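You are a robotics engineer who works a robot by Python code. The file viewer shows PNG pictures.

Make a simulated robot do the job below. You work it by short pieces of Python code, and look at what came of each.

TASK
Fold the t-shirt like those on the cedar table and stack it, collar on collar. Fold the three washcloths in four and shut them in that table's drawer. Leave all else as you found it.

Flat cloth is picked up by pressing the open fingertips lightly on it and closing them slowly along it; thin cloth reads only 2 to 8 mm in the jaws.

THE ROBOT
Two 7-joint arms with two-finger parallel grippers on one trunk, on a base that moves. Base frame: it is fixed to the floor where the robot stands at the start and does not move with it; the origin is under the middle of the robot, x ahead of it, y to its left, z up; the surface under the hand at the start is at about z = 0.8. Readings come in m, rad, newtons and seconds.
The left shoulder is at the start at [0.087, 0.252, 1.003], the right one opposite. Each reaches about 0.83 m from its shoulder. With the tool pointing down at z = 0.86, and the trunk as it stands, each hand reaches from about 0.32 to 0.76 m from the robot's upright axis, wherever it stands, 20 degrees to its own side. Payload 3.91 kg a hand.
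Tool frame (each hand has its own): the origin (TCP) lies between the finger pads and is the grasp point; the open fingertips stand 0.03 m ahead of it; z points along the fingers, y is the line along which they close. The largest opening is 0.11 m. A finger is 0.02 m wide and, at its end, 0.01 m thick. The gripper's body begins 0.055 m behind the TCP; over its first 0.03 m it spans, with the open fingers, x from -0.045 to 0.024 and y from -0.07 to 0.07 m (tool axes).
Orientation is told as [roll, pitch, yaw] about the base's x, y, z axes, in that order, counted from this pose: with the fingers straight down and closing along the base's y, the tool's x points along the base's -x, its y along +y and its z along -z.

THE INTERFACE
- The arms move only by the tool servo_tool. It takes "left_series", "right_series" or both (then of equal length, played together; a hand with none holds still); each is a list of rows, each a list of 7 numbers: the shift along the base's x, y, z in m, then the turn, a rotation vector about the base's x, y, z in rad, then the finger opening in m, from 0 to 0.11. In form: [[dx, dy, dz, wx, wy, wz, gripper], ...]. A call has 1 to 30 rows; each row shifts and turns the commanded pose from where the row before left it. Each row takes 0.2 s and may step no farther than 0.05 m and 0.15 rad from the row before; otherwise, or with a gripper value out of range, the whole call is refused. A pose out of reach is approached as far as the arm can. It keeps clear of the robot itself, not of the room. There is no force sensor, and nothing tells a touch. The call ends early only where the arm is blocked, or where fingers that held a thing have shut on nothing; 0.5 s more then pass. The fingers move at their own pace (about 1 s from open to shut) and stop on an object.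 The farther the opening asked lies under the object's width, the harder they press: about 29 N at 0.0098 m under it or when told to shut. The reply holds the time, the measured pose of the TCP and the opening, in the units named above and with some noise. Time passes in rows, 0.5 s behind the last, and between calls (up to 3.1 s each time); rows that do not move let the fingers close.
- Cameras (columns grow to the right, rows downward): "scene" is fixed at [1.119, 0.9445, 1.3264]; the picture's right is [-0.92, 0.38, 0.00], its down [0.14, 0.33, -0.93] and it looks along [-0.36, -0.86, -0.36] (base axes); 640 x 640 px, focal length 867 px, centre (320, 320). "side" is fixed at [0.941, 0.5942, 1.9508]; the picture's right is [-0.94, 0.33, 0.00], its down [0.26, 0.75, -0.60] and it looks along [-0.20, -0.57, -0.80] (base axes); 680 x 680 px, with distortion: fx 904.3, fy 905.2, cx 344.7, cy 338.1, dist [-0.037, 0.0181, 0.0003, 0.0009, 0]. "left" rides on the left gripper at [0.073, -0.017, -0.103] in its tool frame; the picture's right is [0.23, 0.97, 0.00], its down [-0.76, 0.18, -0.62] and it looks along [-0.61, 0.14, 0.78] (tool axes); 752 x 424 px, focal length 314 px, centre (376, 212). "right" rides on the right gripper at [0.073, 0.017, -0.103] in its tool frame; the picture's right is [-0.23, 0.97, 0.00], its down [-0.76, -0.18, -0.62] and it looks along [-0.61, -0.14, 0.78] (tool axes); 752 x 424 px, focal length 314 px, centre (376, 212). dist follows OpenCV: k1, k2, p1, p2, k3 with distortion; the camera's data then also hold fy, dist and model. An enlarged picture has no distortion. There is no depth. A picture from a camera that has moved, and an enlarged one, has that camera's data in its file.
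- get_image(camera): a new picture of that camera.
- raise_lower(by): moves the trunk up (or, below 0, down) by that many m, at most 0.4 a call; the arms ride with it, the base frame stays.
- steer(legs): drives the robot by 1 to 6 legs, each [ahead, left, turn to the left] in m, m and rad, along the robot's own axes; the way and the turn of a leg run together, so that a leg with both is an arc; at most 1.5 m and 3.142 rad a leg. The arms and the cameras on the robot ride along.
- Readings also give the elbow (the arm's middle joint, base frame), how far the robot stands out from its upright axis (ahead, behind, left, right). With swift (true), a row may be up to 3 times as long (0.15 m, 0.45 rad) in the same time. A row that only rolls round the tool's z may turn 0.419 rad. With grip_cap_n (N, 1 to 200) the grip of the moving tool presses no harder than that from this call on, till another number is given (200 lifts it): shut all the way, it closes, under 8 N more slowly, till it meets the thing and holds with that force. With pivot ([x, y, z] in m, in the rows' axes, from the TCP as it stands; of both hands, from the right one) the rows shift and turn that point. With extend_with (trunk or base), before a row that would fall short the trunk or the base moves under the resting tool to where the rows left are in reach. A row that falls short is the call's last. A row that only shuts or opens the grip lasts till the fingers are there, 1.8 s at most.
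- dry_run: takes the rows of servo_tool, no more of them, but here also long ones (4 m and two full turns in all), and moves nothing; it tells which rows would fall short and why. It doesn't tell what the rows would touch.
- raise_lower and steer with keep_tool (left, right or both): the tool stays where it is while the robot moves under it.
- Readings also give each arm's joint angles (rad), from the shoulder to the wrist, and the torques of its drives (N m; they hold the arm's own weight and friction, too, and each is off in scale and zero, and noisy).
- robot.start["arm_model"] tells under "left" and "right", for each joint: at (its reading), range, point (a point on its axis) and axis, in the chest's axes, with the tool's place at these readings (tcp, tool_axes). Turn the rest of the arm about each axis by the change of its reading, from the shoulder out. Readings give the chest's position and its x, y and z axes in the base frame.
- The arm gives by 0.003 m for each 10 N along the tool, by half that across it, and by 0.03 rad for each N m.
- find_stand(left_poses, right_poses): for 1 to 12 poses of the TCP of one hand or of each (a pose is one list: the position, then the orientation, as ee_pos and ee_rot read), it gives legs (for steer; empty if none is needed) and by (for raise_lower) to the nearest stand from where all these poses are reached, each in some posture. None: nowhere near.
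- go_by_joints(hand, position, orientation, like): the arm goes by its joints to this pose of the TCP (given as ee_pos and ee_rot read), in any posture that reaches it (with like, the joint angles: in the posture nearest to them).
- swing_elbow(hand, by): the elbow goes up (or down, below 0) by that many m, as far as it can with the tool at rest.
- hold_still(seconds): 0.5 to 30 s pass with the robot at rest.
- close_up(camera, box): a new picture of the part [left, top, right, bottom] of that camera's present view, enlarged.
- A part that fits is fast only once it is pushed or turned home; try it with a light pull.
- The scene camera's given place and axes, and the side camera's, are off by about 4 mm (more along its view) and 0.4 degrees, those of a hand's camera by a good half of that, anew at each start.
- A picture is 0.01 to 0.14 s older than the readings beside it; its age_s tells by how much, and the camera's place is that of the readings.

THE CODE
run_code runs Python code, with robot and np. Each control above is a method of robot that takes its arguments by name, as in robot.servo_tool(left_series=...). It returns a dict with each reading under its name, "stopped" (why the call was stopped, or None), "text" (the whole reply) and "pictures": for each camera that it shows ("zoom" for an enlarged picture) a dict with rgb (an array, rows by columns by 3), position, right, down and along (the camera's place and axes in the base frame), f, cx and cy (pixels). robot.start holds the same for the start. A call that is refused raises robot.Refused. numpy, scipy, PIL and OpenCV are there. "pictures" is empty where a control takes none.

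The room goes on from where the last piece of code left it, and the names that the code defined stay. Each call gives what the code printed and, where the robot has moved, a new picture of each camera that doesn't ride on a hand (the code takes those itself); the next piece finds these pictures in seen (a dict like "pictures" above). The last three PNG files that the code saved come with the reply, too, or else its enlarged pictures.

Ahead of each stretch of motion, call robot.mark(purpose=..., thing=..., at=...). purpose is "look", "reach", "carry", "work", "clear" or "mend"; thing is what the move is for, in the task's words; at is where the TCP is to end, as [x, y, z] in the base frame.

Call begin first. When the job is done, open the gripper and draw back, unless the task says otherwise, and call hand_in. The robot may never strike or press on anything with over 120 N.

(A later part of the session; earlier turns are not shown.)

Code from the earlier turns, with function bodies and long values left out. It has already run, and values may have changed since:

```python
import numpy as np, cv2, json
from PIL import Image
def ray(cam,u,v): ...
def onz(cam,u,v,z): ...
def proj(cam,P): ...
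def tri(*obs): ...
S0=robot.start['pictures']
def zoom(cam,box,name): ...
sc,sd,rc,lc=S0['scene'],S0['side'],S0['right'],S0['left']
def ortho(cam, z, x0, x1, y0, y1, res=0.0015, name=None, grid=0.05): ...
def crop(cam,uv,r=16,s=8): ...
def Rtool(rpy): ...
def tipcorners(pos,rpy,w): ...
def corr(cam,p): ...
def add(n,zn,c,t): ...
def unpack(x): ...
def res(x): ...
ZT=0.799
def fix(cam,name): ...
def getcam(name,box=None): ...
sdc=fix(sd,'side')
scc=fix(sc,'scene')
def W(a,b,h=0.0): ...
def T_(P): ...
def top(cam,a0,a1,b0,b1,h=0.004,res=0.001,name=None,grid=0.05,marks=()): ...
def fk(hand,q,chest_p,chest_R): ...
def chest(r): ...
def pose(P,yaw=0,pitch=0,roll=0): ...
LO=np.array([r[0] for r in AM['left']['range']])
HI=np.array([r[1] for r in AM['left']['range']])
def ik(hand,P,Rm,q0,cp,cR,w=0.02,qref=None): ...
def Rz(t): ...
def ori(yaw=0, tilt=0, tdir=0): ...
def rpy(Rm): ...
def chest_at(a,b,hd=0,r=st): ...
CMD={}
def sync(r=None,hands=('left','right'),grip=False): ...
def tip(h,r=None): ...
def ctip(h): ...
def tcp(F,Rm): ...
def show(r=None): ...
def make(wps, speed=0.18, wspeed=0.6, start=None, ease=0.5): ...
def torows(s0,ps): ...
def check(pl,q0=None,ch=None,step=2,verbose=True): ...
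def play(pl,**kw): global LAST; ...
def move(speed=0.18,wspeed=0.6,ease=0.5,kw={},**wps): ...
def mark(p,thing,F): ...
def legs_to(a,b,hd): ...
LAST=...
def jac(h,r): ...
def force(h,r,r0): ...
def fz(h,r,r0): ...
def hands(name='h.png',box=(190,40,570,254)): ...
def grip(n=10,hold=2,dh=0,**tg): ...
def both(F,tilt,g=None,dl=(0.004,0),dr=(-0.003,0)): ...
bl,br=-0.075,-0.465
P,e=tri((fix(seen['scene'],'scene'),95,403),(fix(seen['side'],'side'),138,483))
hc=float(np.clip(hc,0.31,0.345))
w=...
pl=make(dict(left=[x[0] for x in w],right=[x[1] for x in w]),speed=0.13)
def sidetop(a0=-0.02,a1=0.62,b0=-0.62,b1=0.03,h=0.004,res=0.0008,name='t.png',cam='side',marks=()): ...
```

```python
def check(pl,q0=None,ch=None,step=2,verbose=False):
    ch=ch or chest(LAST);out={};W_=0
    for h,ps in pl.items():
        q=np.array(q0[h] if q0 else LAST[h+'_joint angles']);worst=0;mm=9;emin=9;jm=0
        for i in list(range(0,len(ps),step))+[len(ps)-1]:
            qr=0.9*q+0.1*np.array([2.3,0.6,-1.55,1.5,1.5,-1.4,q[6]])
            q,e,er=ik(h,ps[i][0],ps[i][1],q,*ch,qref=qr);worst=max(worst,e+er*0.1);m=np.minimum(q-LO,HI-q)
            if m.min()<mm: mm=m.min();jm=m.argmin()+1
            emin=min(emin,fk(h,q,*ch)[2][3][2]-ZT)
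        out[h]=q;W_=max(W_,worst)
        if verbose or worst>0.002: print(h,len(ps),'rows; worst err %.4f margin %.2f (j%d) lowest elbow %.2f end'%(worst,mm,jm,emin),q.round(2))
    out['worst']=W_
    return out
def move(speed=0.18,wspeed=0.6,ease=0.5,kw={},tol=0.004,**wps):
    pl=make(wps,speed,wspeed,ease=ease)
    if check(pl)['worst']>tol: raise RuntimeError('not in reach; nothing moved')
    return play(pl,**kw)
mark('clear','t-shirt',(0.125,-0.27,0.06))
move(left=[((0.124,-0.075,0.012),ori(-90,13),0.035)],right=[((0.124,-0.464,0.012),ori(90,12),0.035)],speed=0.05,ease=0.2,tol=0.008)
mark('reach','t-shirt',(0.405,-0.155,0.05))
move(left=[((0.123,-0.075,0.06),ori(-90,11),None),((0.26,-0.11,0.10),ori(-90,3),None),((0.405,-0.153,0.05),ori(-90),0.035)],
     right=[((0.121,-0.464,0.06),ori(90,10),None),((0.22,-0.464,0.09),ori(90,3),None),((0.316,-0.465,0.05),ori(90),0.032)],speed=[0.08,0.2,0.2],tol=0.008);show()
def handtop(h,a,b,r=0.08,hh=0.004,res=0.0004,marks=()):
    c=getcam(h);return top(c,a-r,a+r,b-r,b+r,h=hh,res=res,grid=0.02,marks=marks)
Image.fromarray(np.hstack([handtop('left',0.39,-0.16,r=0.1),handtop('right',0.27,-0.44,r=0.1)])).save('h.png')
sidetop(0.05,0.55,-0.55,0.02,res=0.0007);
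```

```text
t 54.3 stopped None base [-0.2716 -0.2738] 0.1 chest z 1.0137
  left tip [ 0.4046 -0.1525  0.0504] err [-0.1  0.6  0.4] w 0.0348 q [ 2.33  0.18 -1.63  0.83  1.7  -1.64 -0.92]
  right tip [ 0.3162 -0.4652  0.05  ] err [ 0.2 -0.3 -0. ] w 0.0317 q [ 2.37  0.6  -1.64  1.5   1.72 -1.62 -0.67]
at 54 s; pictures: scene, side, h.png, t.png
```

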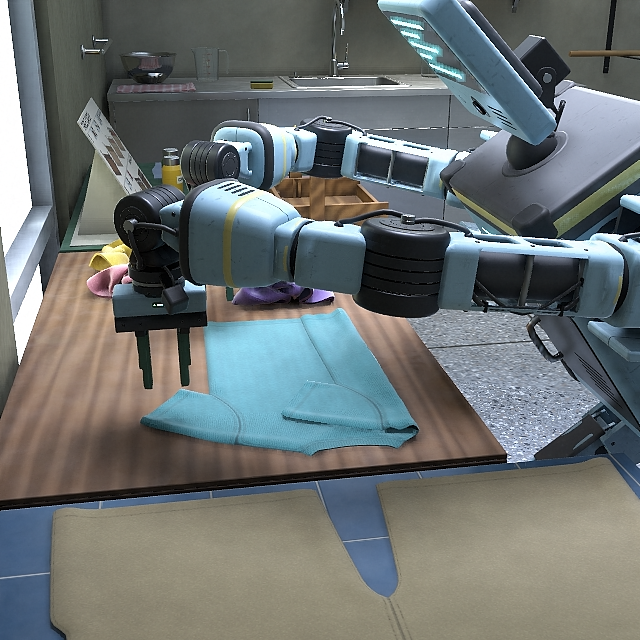

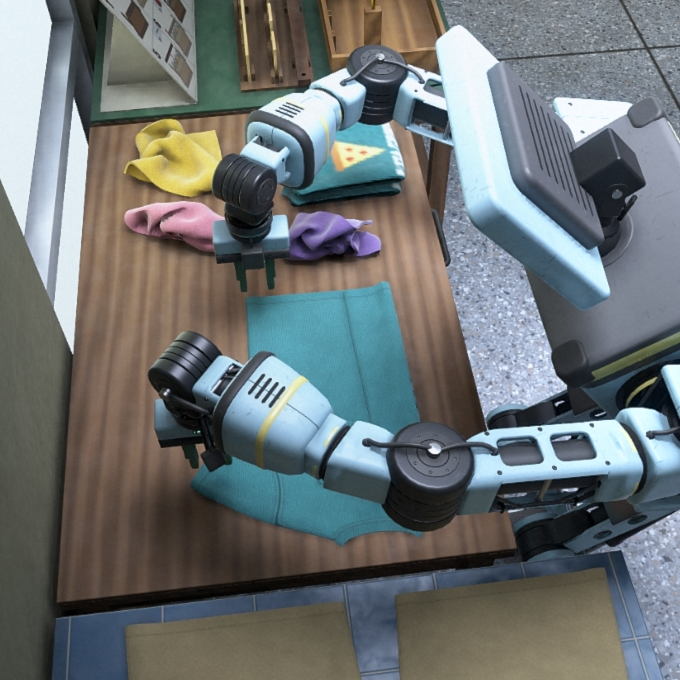

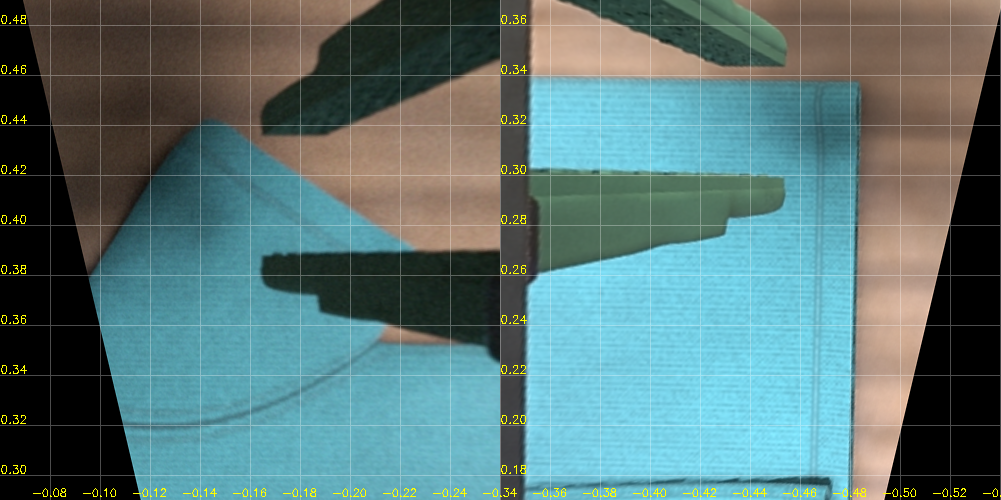

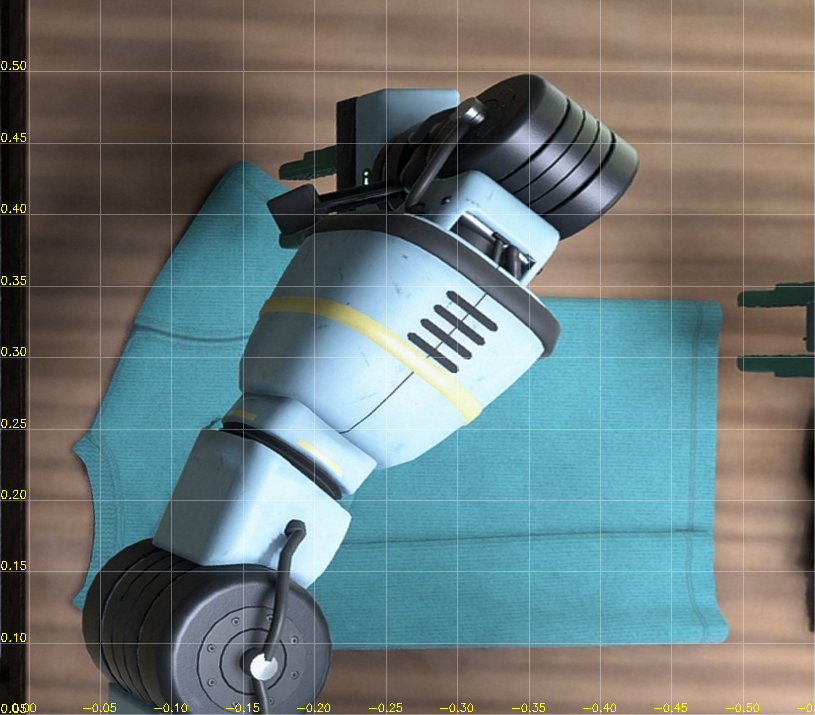

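```python
def fingers(h,r=None):
    r=r or LAST;Rm=Rtool(r[h+'_ee_rot']);w=r[h+'_width']
    return np.array([np.array(r[h+'_ee_pos'])+Rm@np.array([x,s*w/2,0.03]) for s in(-1,1) for x in(-0.01,0.01)])
ims=[]
for h in('left','right'):
    c=getcam(h,(290,110,460,206));im=c['rgb'].copy()
    im=np.clip(im.astype(float)*(2.2 if h=='left' else 1),0,255).astype(np.uint8)
    for p in proj(c,fingers(h)): cv2.circle(im,(int(p[0]),int(p[1])),3,(255,0,0),-1)
    print(proj(c,fingers(h)).round(0),c['f']);ims.append(im)
Image.fromarray(np.vstack(ims)).save('h.png')
```

```text
[[202. 284.]
 [232. 121.]
 [504. 344.]
 [557. 191.]] 1385.5
[[263. 336.]
 [211. 182.]
 [538. 283.]
 [508. 119.]] 1385.5
at 54 s; pictures: h.png
```

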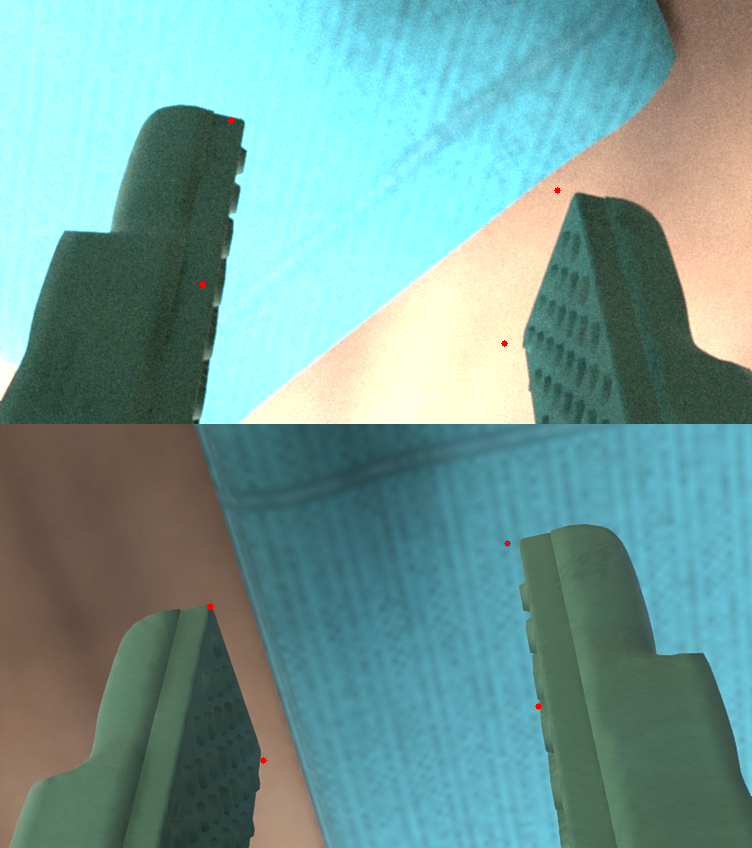

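```python
def ez(h): return (LAST[h+'_ee_pos'][2]-CMD[h][0][2])*1000
def seat(hs,want=1.3,step=0.0018,n=4):
    for i in range(n):
        need=[h for h in hs if ez(h)<want]
        print('  press mm',{h:round(ez(h),1) for h in hs},{h:round(tip(h)[2],4) for h in hs})
        if not need: return True
        play({h:[(CMD[h][0]-np.array([0,0,step]),CMD[h][1],CMD[h][2])] for h in need})
    print('  press mm',{h:round(ez(h),1) for h in hs})
    return all(ez(h)>=want for h in hs)
def pinch(n=7,hold=2,**sh):
    # sh: hand -> (da,db) shift of the hand while it closes
    pl={}
    for h,d in sh.items():
        D=W(d[0],d[1],d[2] if len(d)>2 else 0)-W(0,0,0);P,Rm,g=CMD[h]
        pl[h]=[(P+D*(i+1)/n,Rm,g*(1-(i+1)/n)) for i in range(n)]+[(P+D,Rm,0.0)]*hold
    return play(pl)
mark('reach','t-shirt',(0.4085,-0.148,0.002))
move(left=[((0.4085,-0.148,0.015),None,None),((0.4085,-0.148,0.001),None,None)],right=[((0.315,-0.467,0.015),None,None),((0.315,-0.467,-0.0002),None,None)],speed=[0.1,0.03])
if seat(['left','right']):
    pinch(left=(-0.015,0),right=(-0.014,0));show()
hands()
```

```text
press mm {'left': np.float64(2.2), 'right': np.float64(2.2)} {'left': np.float64(0.0032), 'right': np.float64(0.002)}
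t 57.7 stopped None base [-0.2716 -0.2738] 0.1 chest z 1.0144
  left tip [ 0.394  -0.1478  0.0034] err [0.6 0.1 2.4] w 0.003 q [ 2.26  0.24 -1.66  0.96  1.67 -1.56 -0.85]
  right tip [ 0.3016 -0.4668  0.0018] err [ 0.6 -0.1  2. ] w 0.0023 q [ 2.28  0.65 -1.65  1.6   1.64 -1.54 -0.62]
at 58 s; pictures: scene, side, h.png
```

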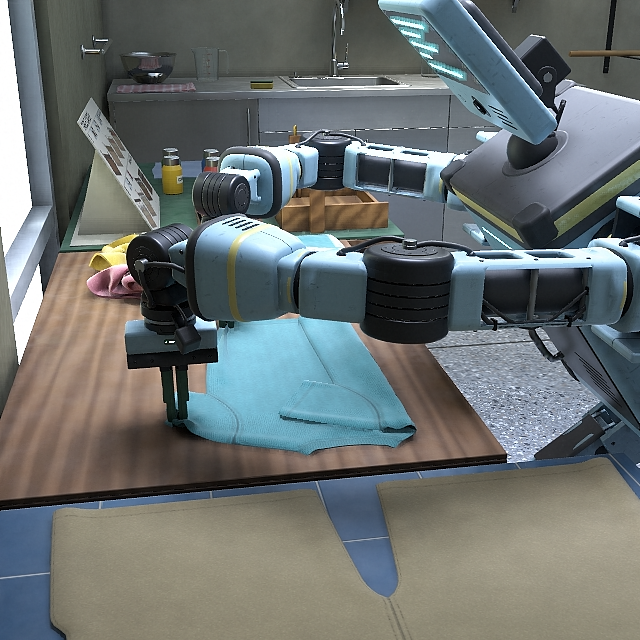

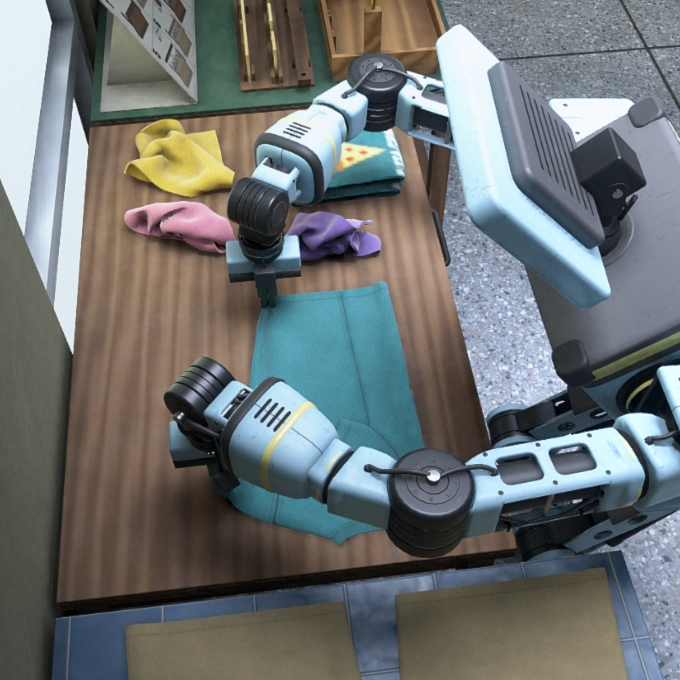

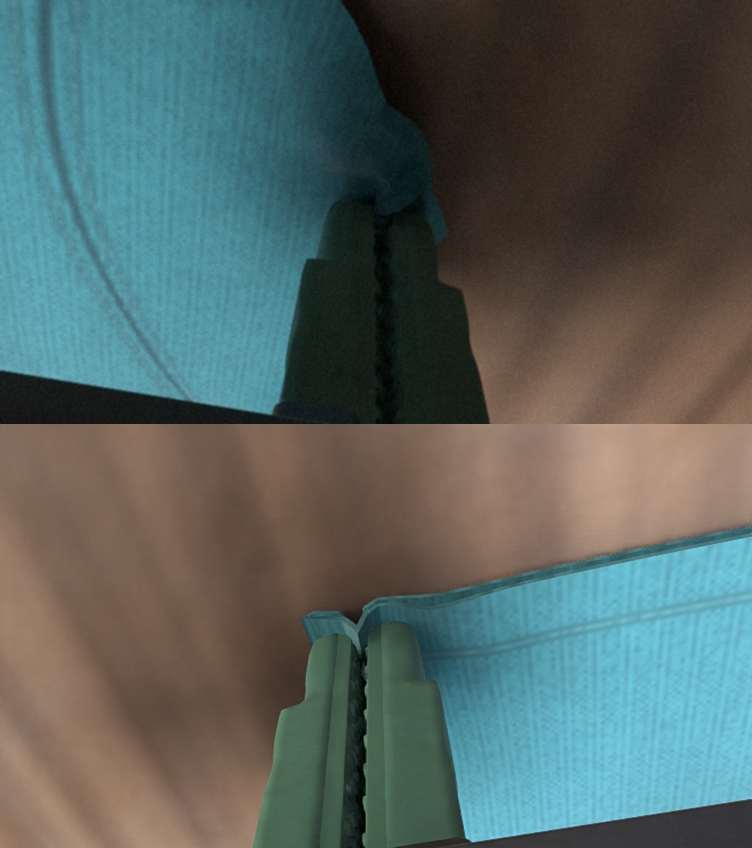

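```python
ths=np.radians([30,60,90,120,150,180])
wl=[((0.276+0.118*np.cos(t),-0.148,0.003+0.090*np.sin(t)+0.018*t/np.pi),ori(-90,22*t/np.pi),None) for t in ths]
wr=[((0.268+0.0335*np.cos(t),-0.467,0.002+0.026*np.sin(t)+0.013*t/np.pi),ori(90,38*t/np.pi),None) for t in ths]
mark('work','t-shirt',wl[-1][0])
move(left=wl,right=wr,speed=0.11);show()
hands(box=(100,20,650,330))
```

```text
t 61.7 stopped None base [-0.2716 -0.2738] 0.1 chest z 1.0133
  left tip [ 0.1579 -0.1482  0.0212] err [ 0.1 -0.3  0.3] w 0.003 q [ 2.42  0.65 -1.71  2.39  1.32 -1.5   0.19]
  right tip [ 0.2345 -0.4671  0.0149] err [ 0.1 -0.2 -0. ] w 0.0023 q [ 2.31  0.91 -1.75  2.4   0.89 -1.42  0.  ]
at 62 s; pictures: scene, side, h.png
```

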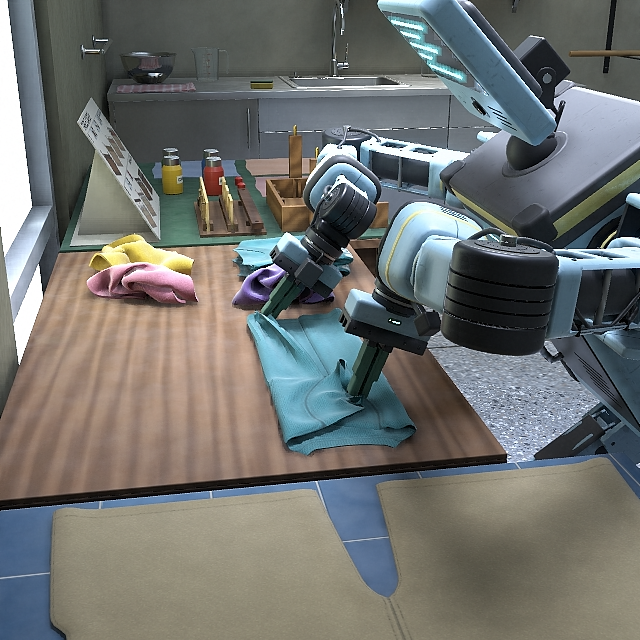

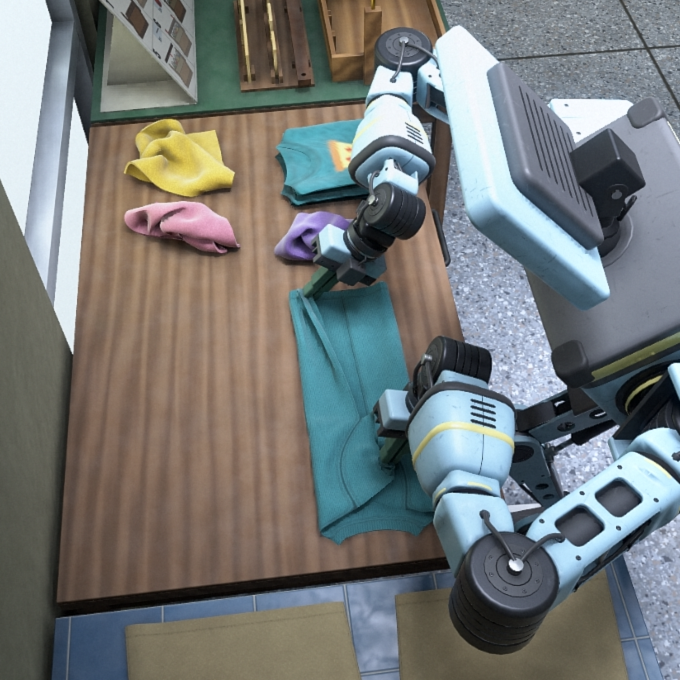

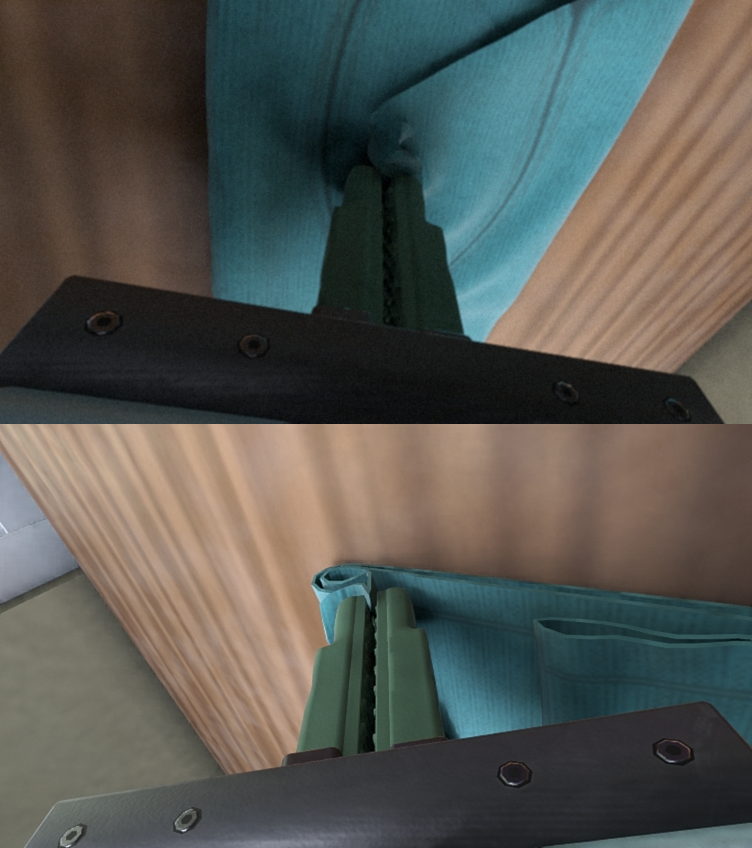

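```python
sidetop(0.05,0.35,-0.55,0.02,res=0.0006,h=0.008);
```

```text
at 62 s; pictures: t.png
```

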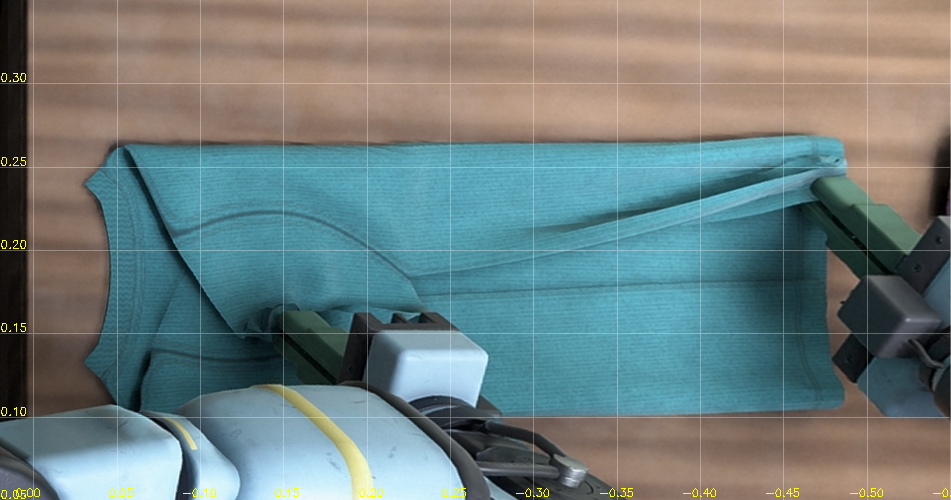

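```python
def dry(wps,start=None):
    start=start or CMD;kw={}
    for h,w in wps.items():
        kw[h+'_series']=torows(start[h],[(tcp(F,Rm),Rm,g) for F,Rm,g in w])
    d=robot.dry_run(**kw);print(d['text'].split('\nat ')[0]);return d
aF,aN=0.243,0.120
wl=[((0.15,-0.148,0.06),ori(-90,20),0.03),((0.24,-0.28,0.09),ori(-135,5),0.03),((aF,-0.455,0.05),ori(-180),0.04),((aF,-0.455,0.003),ori(-180),0.04),((aF,-0.36,0.12),ori(-180,0),0),((aF,-0.26,0.18),ori(-180,5,180),0),((aF,-0.16,0.12),ori(-180,8,180),0),((aF,-0.07,0.02),ori(-180,8,180),0),((aF,-0.07,0.008),ori(-180,8,180),0.05)]
wr=[((0.21,-0.467,0.06),ori(90,30),0.03),((0.14,-0.48,0.08),ori(45,14),0.03),((aN,-0.455,0.05),ori(0,10),0.04),((aN,-0.455,0.003),ori(0,10),0.04),((aN,-0.36,0.12),ori(0,10),0),((aN,-0.26,0.18),ori(0,8),0),((aN,-0.16,0.12),ori(0,6),0),((aN,-0.07,0.02),ori(0,6),0),((aN,-0.07,0.008),ori(0,6),0.05)]
check(make(dict(left=wl,right=wr)),verbose=True)
dry(dict(left=wl,right=wr));
```

```text
left 36 rows; worst err 0.0035 margin 0.02 (j2) lowest elbow 0.21 end [ 2.23  0.71 -1.55  1.72  1.72 -1.68 -2.12]
right 36 rows; worst err 0.0000 margin 0.04 (j2) lowest elbow 0.23 end [ 2.36 -0.36 -1.64  1.36  1.65 -1.49  1.73]
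left hand would fall short: row 3, 4, 5 (row 3: the arm would meet the robot's body; short by 0.059 m and 0.262 rad; another posture of the arm reaches the last pose; with extend_with the robot looks for a place from which the rows are in reach)
right hand would fall short: row 8, 9 (row 8: the arm would meet the robot's body; short by 0.09 m and 0.0 rad; no clear posture reaches the last pose from here; it does with the base -0.071 m ahead and 0.071 to the left and the trunk moved by -0.15; with extend_with the robot looks for a place from which the rows are in reach)
at 62 s; pictures: scene, side
```

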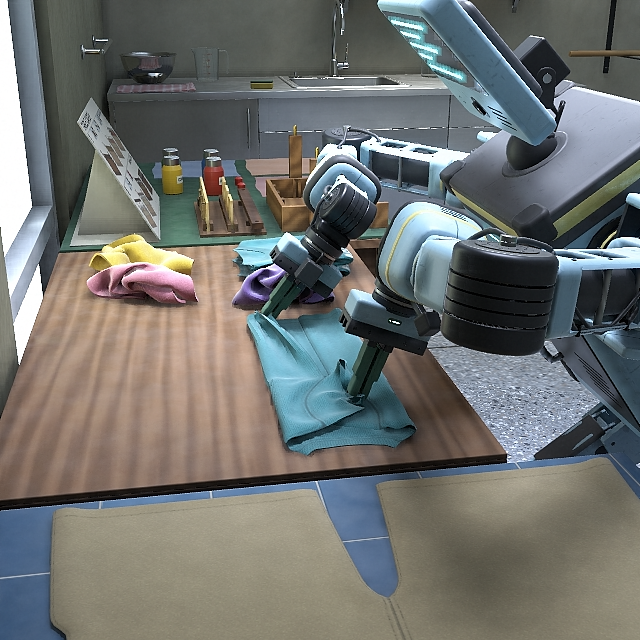

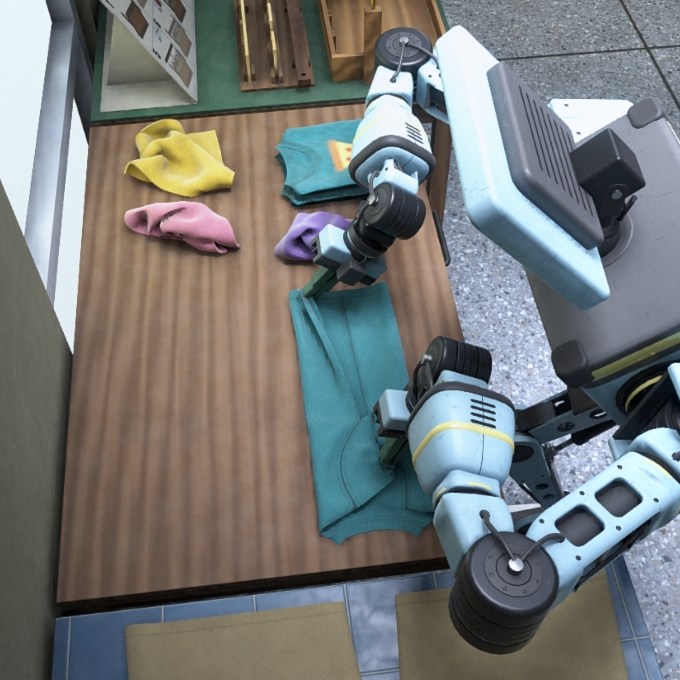

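```python
k1=getcam('side',[460,380,680,600]);k2=getcam('scene',[500,300,640,480])
Image.fromarray(k1['rgb']).save('z1.png');Image.fromarray(k2['rgb']).save('z2.png')
Image.fromarray(cv2.resize(S0['side']['rgb'][400:680,480:680],None,fx=2.4,fy=2.4,interpolation=cv2.INTER_CUBIC)).save('z3.png')
print('blue corner',T_(tri((sdc,622,551),(scc,625,449),(lc,486,58))[0]))
print('feet at start',T_(onz(sdc,582,492,0.02)),T_(onz(sdc,595,527,0.02)),T_(onz(sdc,632,578,0.02)),T_(onz(sdc,648,616,0.02)))
print('cedar leg foot',T_(onz(lc,372,42,0)),'blue leg foot',T_(onz(lc,415,8,0)))
print('cedar right leg foot',T_(onz(rc,236,20,0)),'left',T_(onz(rc,517,18,0)))
```

```text
blue corner [-0.1395  0.0221  0.0032]
feet at start [-0.3847 -0.4422 -0.779 ] [-0.3894 -0.3508 -0.779 ] [-0.4361 -0.2201 -0.779 ] [-0.4438 -0.1316 -0.779 ]
cedar leg foot [ 0.0318 -0.026  -0.799 ] blue leg foot [-0.1067  0.0504 -0.799 ]
cedar right leg foot [ 0.0217 -0.9133 -0.799 ] left [ 0.0251 -0.0453 -0.799 ]
at 62 s; pictures: z1.png, z2.png, z3.png
```

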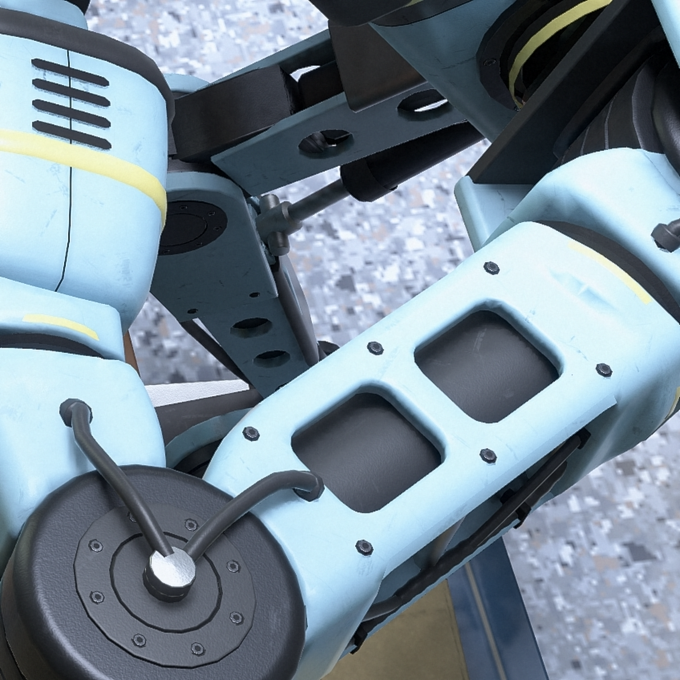

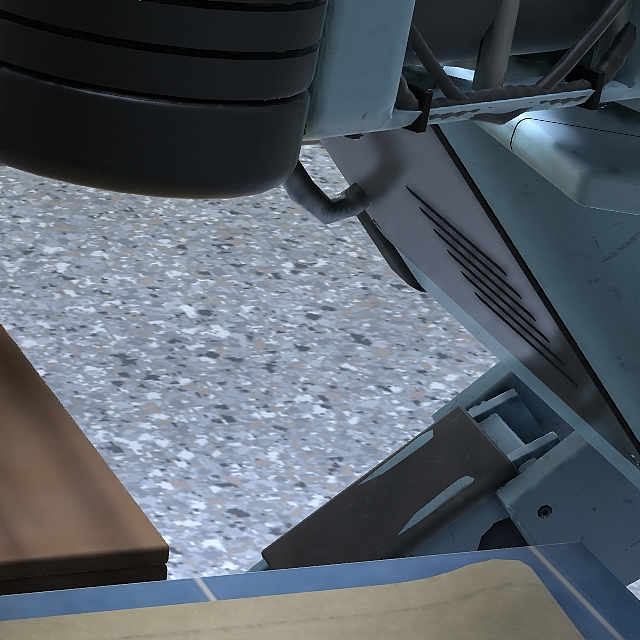

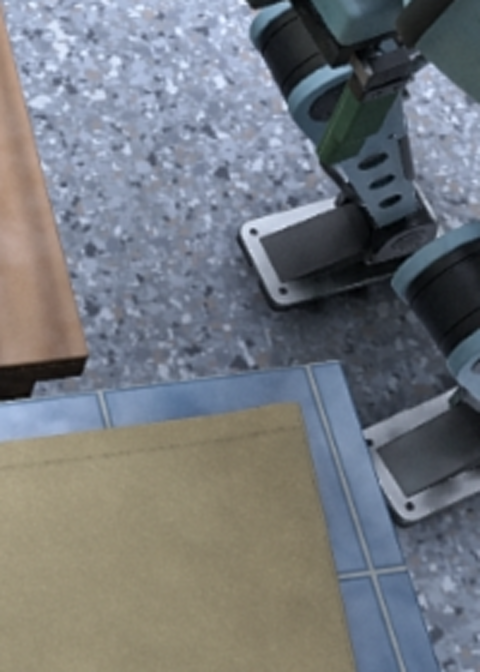

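```python
mark('clear','t-shirt',(0.14,-0.148,0.07))
move(left=[((0.157,-0.148,0.024),None,0.025),((0.138,-0.15,0.042),ori(-90,15),0.03),((0.14,-0.16,0.08),ori(-95,10),0.035)],
     right=[((0.233,-0.467,0.021),None,0.022),((0.205,-0.467,0.036),None,0.028),((0.18,-0.467,0.08),ori(80,25),0.035)],speed=[0.03,0.06,0.12],ease=0.3);show()
sidetop(0.05,0.35,-0.55,0.02,res=0.0006,h=0.008);hands(box=(60,0,700,360))
```

```text
t 64.1 stopped None base [-0.2716 -0.2738] 0.1 chest z 1.0133
  left tip [ 0.14   -0.1601  0.0801] err [ 0.1 -0.   0.2] w 0.035 q [ 2.51  0.62 -1.57  2.24  1.72 -1.56 -0.04]
  right tip [ 0.1801 -0.4674  0.0804] err [ 0.  -0.5  0.4] w 0.0342 q [ 2.47  0.92 -1.58  2.4   1.42 -1.55  0.08]
at 64 s; pictures: scene, side, t.png, h.png
```

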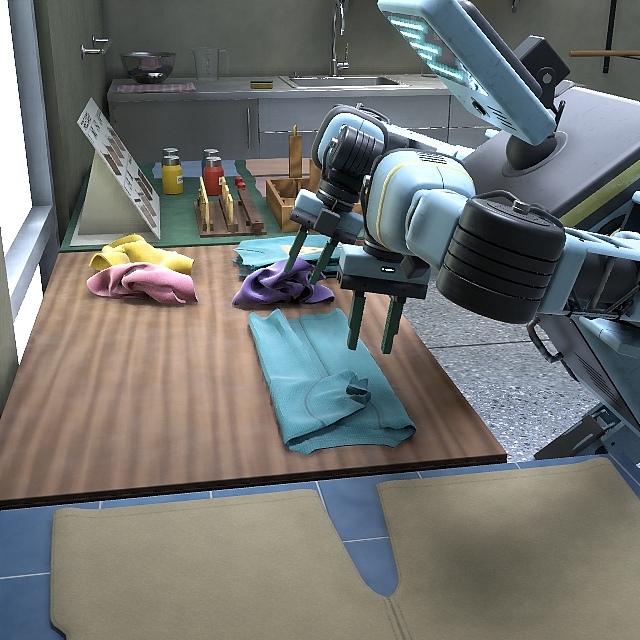

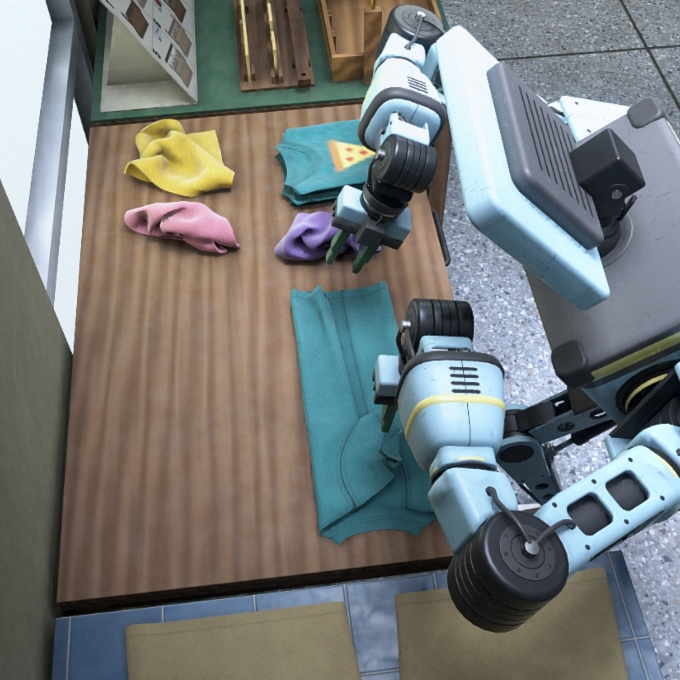

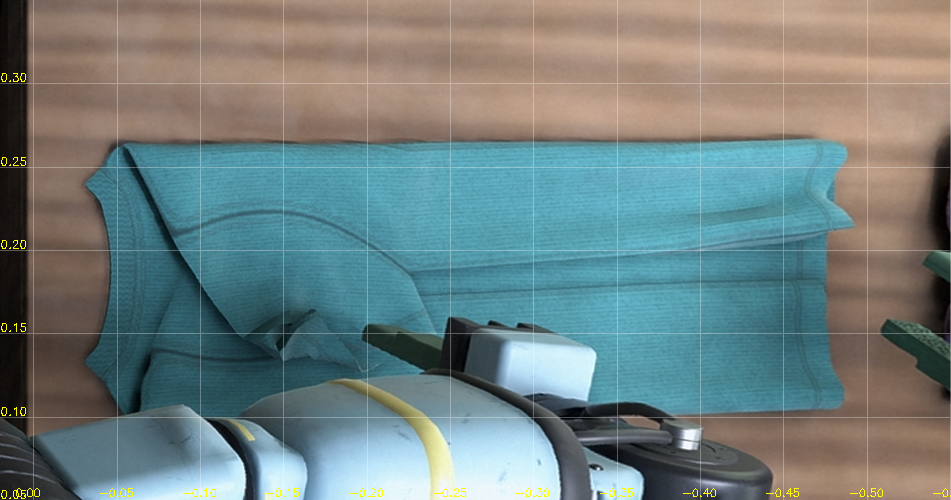

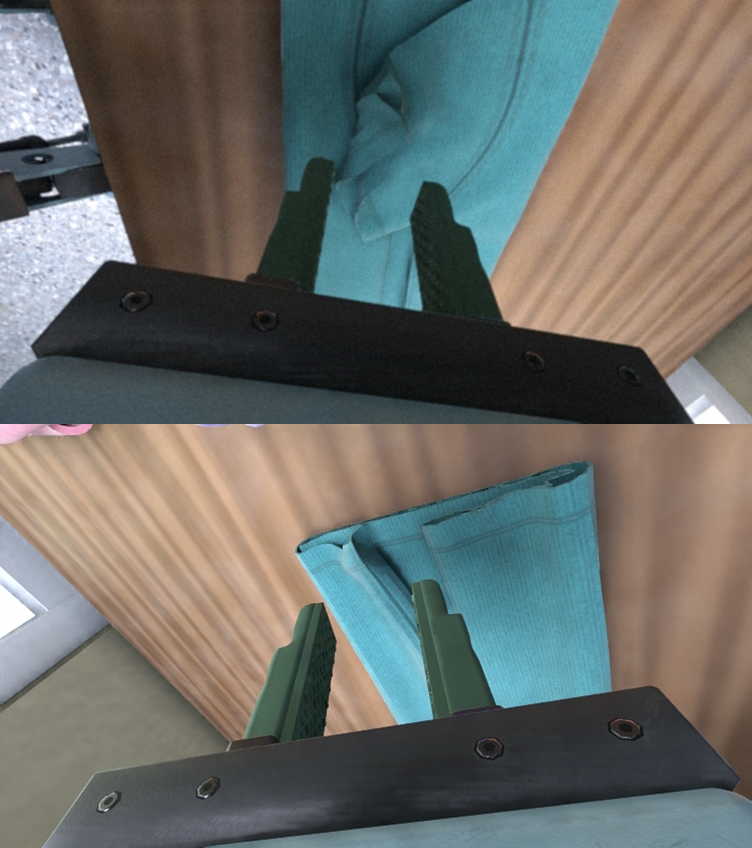

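```python
Image.fromarray(getcam('scene',[240,290,430,470])['rgb']).save('z1.png')
Image.fromarray(np.vstack([getcam('left',(270,30,510,210))['rgb'],getcam('right',(290,20,590,150))['rgb']])).save('h.png')
```

```text
at 64 s; pictures: z1.png, h.png
```

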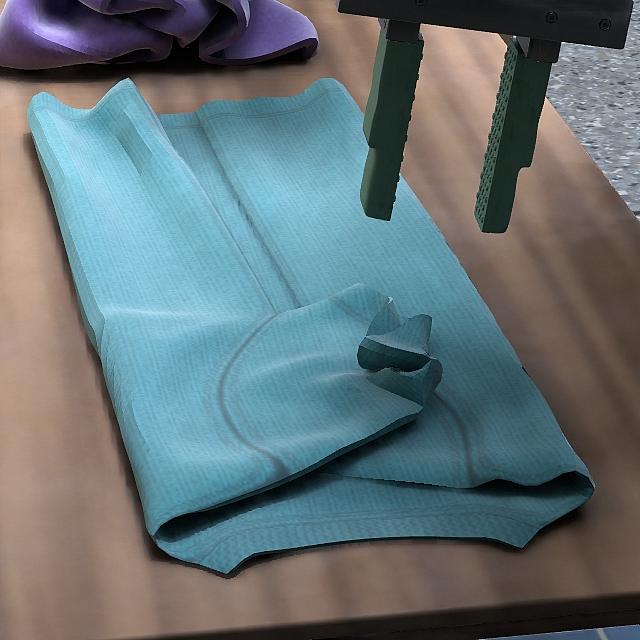

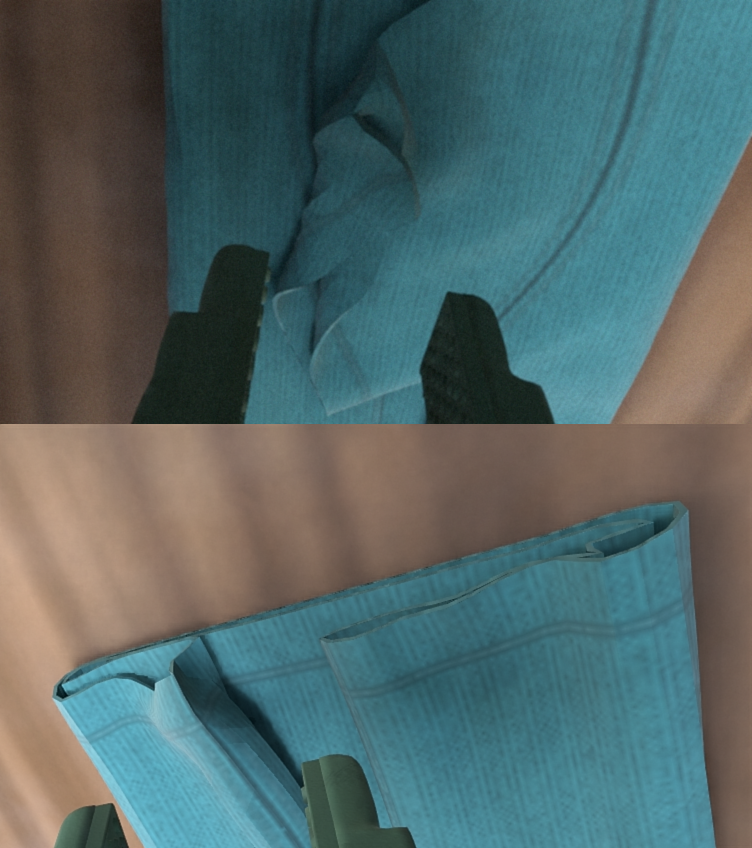

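```python
Image.fromarray(np.hstack([handtop('left',0.17,-0.16,r=0.08,hh=0.016,res=0.00035),handtop('right',0.2,-0.44,r=0.08,hh=0.01,res=0.00035)])).save('h.png')
zs=getcam('scene',[240,290,430,470]);zl=getcam('left',(270,30,510,210))
print(T_(tri((zs,432,316),(zl,356,116))[0]),T_(tri((zs,390,297),(zl,420,210))[0]),T_(tri((zs,422,408),(zl,378,38))[0]))
```

```text
[ 0.1435 -0.1294  0.0513] [ 0.1585 -0.146   0.0543] [ 0.1513 -0.1196  0.0184]
at 64 s; pictures: h.png
```

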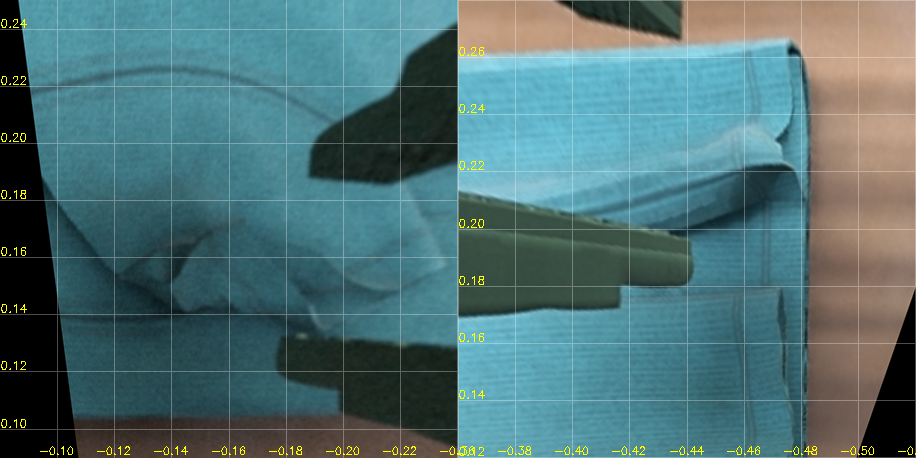

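```python
mark('work','t-shirt',(0.195,-0.145,0.007))
Rl,Rr=ori(-90,2.5,180),ori(90,2,180)
move(left=[((0.19,-0.147,0.06),Rl,0.008),((0.197,-0.145,0.02),Rl,0.004),((0.197,-0.145,0.0062),Rl,None)],
     right=[((0.24,-0.462,0.055),Rr,0.008),((0.249,-0.46,0.02),Rr,0.004),((0.249,-0.46,0.003),Rr,None)],speed=[0.15,0.1,0.04])
print(ez('left'),ez('right'),tip('left'),tip('right'))
seat(['left','right'],want=0.4,step=0.0012,n=2)
cL,cR_=ctip('left'),ctip('right')
move(left=[((cL[0]-0.042,cL[1],cL[2]+0.0018),None,0.088)],right=[((cR_[0]-0.026,cR_[1],cR_[2]+0.0009),None,0.056)],speed=0.025,ease=0.2);show()
Image.fromarray(getcam('scene',[240,290,430,470])['rgb']).save('z1.png');hands()
```

```text
1.528553352544204 1.018275189426987 [ 0.1968 -0.1453  0.0077] [ 0.2487 -0.4596  0.004 ]
  press mm {'left': np.float64(1.5), 'right': np.float64(1.0)} {'left': np.float64(0.0077), 'right': np.float64(0.004)}
t 69.6 stopped None base [-0.2717 -0.2738] 0.1 chest z 1.0136
  left tip [ 0.1548 -0.1452  0.0098] err [-0.3 -0.   1.8] w 0.0876 q [ 2.34  0.64 -1.65  2.09  1.72 -1.53 -0.12]
  right tip [ 0.2235 -0.4607  0.0044] err [ 0.4 -0.8  0.5] w 0.0564 q [ 2.31  0.75 -1.65  1.9   1.68 -1.56 -0.42]
at 70 s; pictures: scene, side, z1.png, h.png
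```

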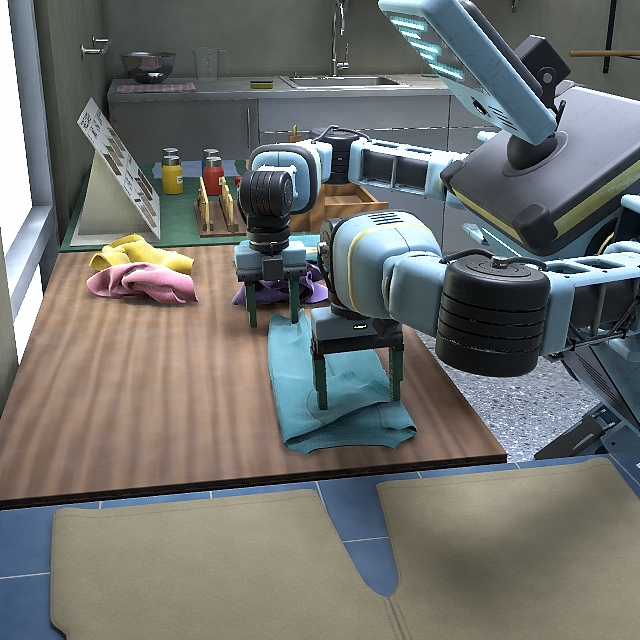

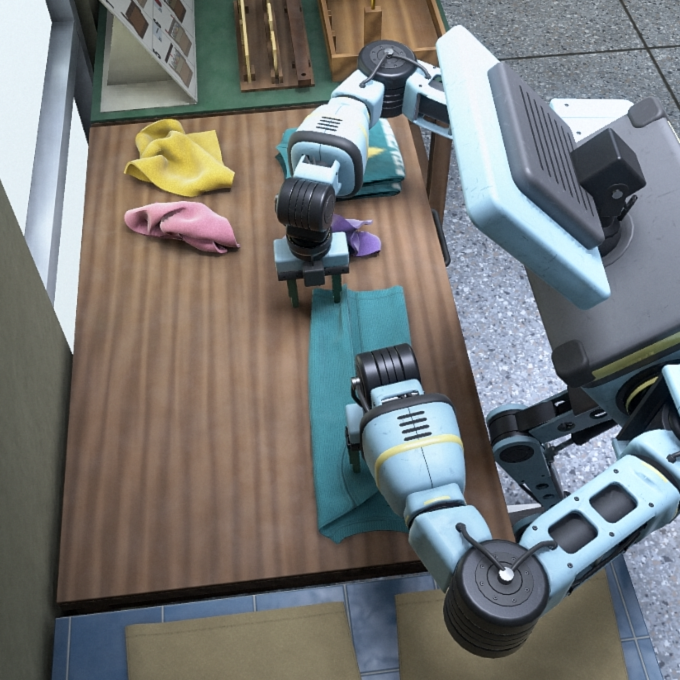

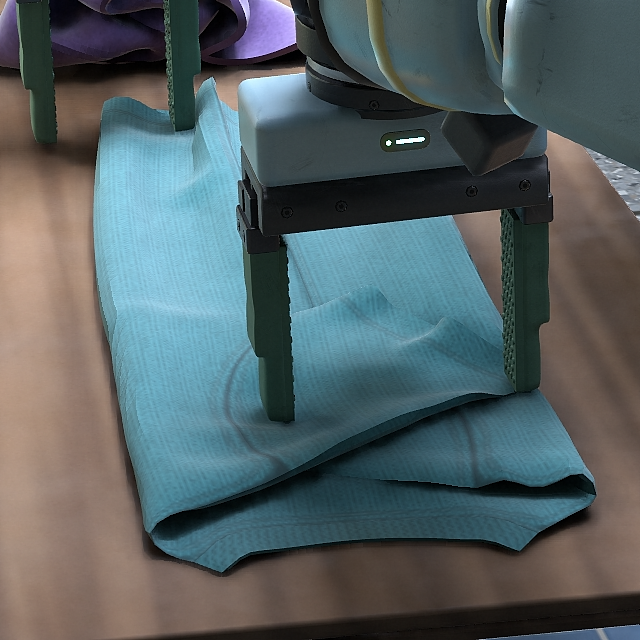

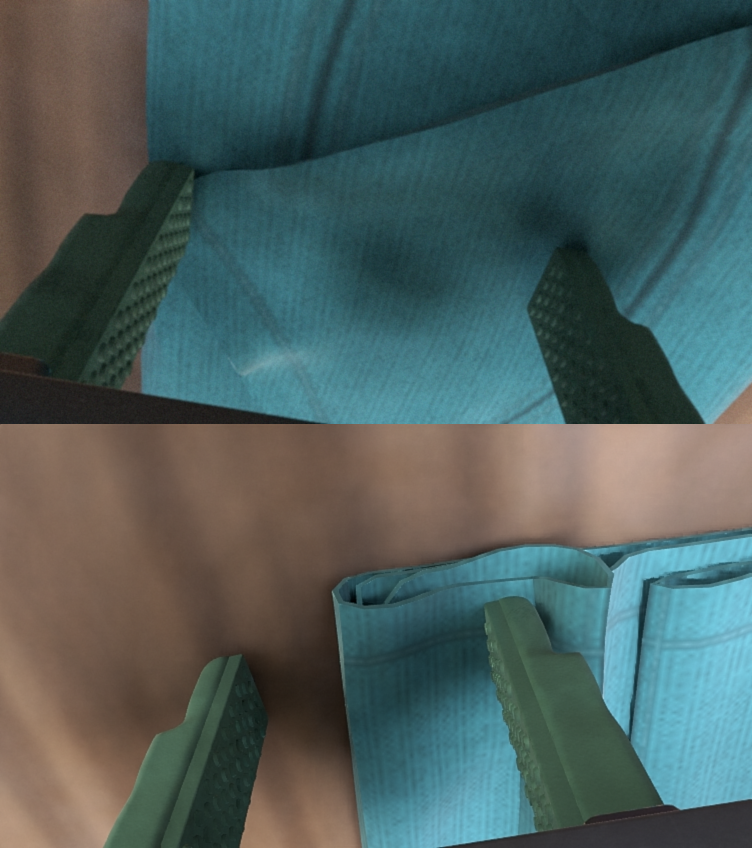

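```python
def sh(w,d): return [((F[0]+d[0],F[1]+d[1],F[2]),Rm,g) for F,Rm,g in w]
d1=(0.073,0.091);d2=(0.073,-0.099)
pre_l=[((0.155,-0.146,0.05),ori(-92),0.08),((0.22,-0.24,0.085),ori(-135),0.05)]
pre_r=[((0.223,-0.46,0.05),ori(88),0.05),((0.17,-0.43,0.08),ori(45,6),0.04)]
wl=pre_l+sh([((0.21,-0.46,0.06),ori(-180),0.035),((0.21,-0.46,0.003),ori(-180),0.035),((0.23,-0.36,0.13),ori(-180),0)],d1)+sh([((0.243,-0.12,0.08),ori(-180),0),((0.243,-0.07,0.008),ori(-180),0.05),((0.243,-0.1,0.15),ori(-170,10),0)],d2)
wr=pre_r+sh([((0.092,-0.46,0.06),ori(0,10),0.035),((0.092,-0.46,0.003),ori(0,10),0.035),((0.11,-0.36,0.13),ori(0,10),0)],d1)+sh([((0.123,-0.12,0.08),ori(0,10),0),((0.123,-0.07,0.008),ori(0,10),0.05),((0.125,-0.12,0.15),ori(10,15),0)],d2)
check(make(dict(left=wl,right=wr)),verbose=True)
dry(dict(left=wl,right=wr));
sidetop(0.03,0.33,-0.55,0.02,res=0.0006,h=0.008);
```

```text
left 32 rows; worst err 0.0000 margin 0.26 (j2) lowest elbow 0.22 end [ 2.48  0.33 -1.49  1.43  1.66 -1.7  -1.86]
right 32 rows; worst err 0.0000 margin 0.33 (j4) lowest elbow 0.23 end [ 2.56  0.09 -1.48  1.67  1.69 -1.66  1.41]
every row is in reach
at 70 s; pictures: scene, side, t.png
```

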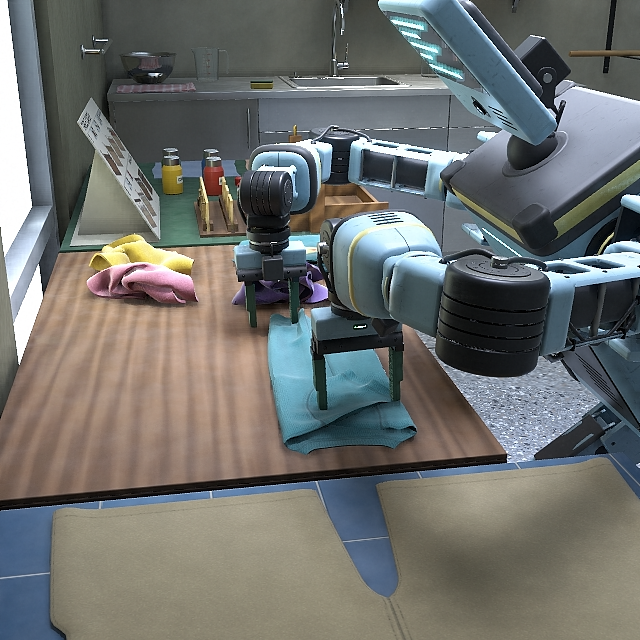

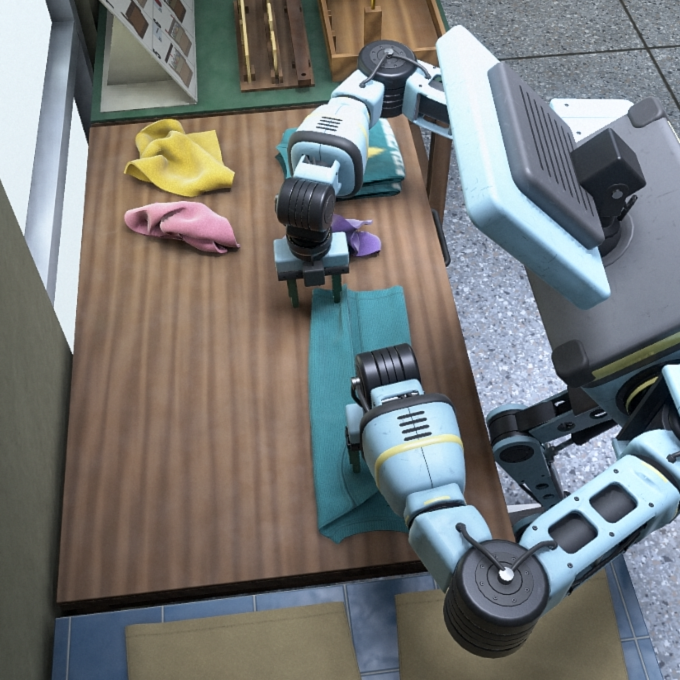

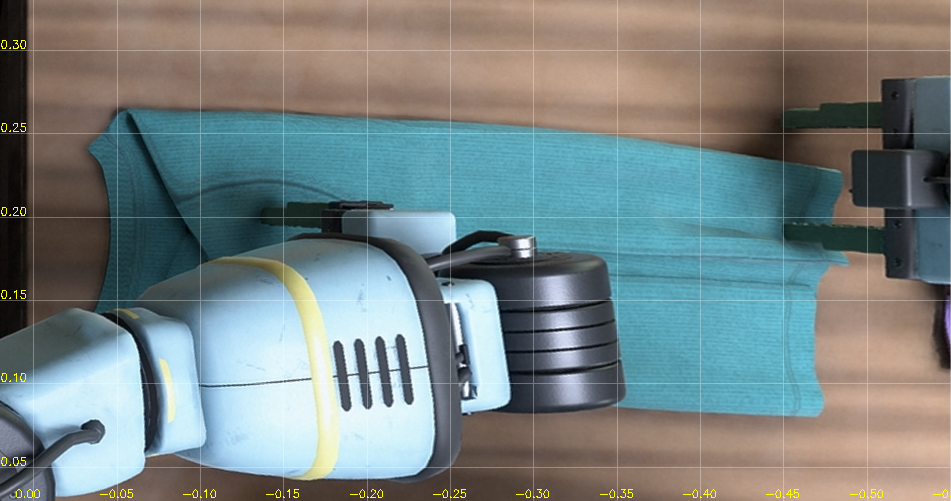

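```python
mark('reach','t-shirt',(0.209,-0.455,0.003))
RF,RN=ori(-180,2,180),ori(0,8)
move(left=pre_l+sh([((0.212,-0.455,0.07),RF,0.035)],d1),right=pre_r+sh([((0.098,-0.45,0.07),RN,0.035)],d1),speed=[0.12,0.18,0.18],wspeed=0.7)
def steer(a,b,hd=0,**kw):
    global LAST
    LAST=robot.steer(legs=legs_to(a,b,hd),**kw);sync();return LAST
steer(-0.345,-0.365);show()
Image.fromarray(np.hstack([handtop('left',0.19,-0.44,r=0.08,hh=0.006,res=0.00035),handtop('right',0.12,-0.44,r=0.08,hh=0.006,res=0.00035)])).save('h.png')
sidetop(0.03,0.33,-0.55,0.02,res=0.0006,h=0.008);
```

```text
t 75.2 stopped None base [-0.3429 -0.3691] 0.1 chest z 1.0144
  left tip [ 0.2126 -0.4604  0.0704] err [0. 0. 0.] w 0.0355 q [ 2.35 -0.16 -1.52  0.96  1.71 -1.69 -2.01]
  right tip [ 0.1001 -0.4553  0.0704] err [0. 0. 0.] w 0.0365 q [ 2.52  0.53 -1.65  2.09  1.72 -1.5   1.55]
at 75 s; pictures: scene, side, h.png, t.png
```

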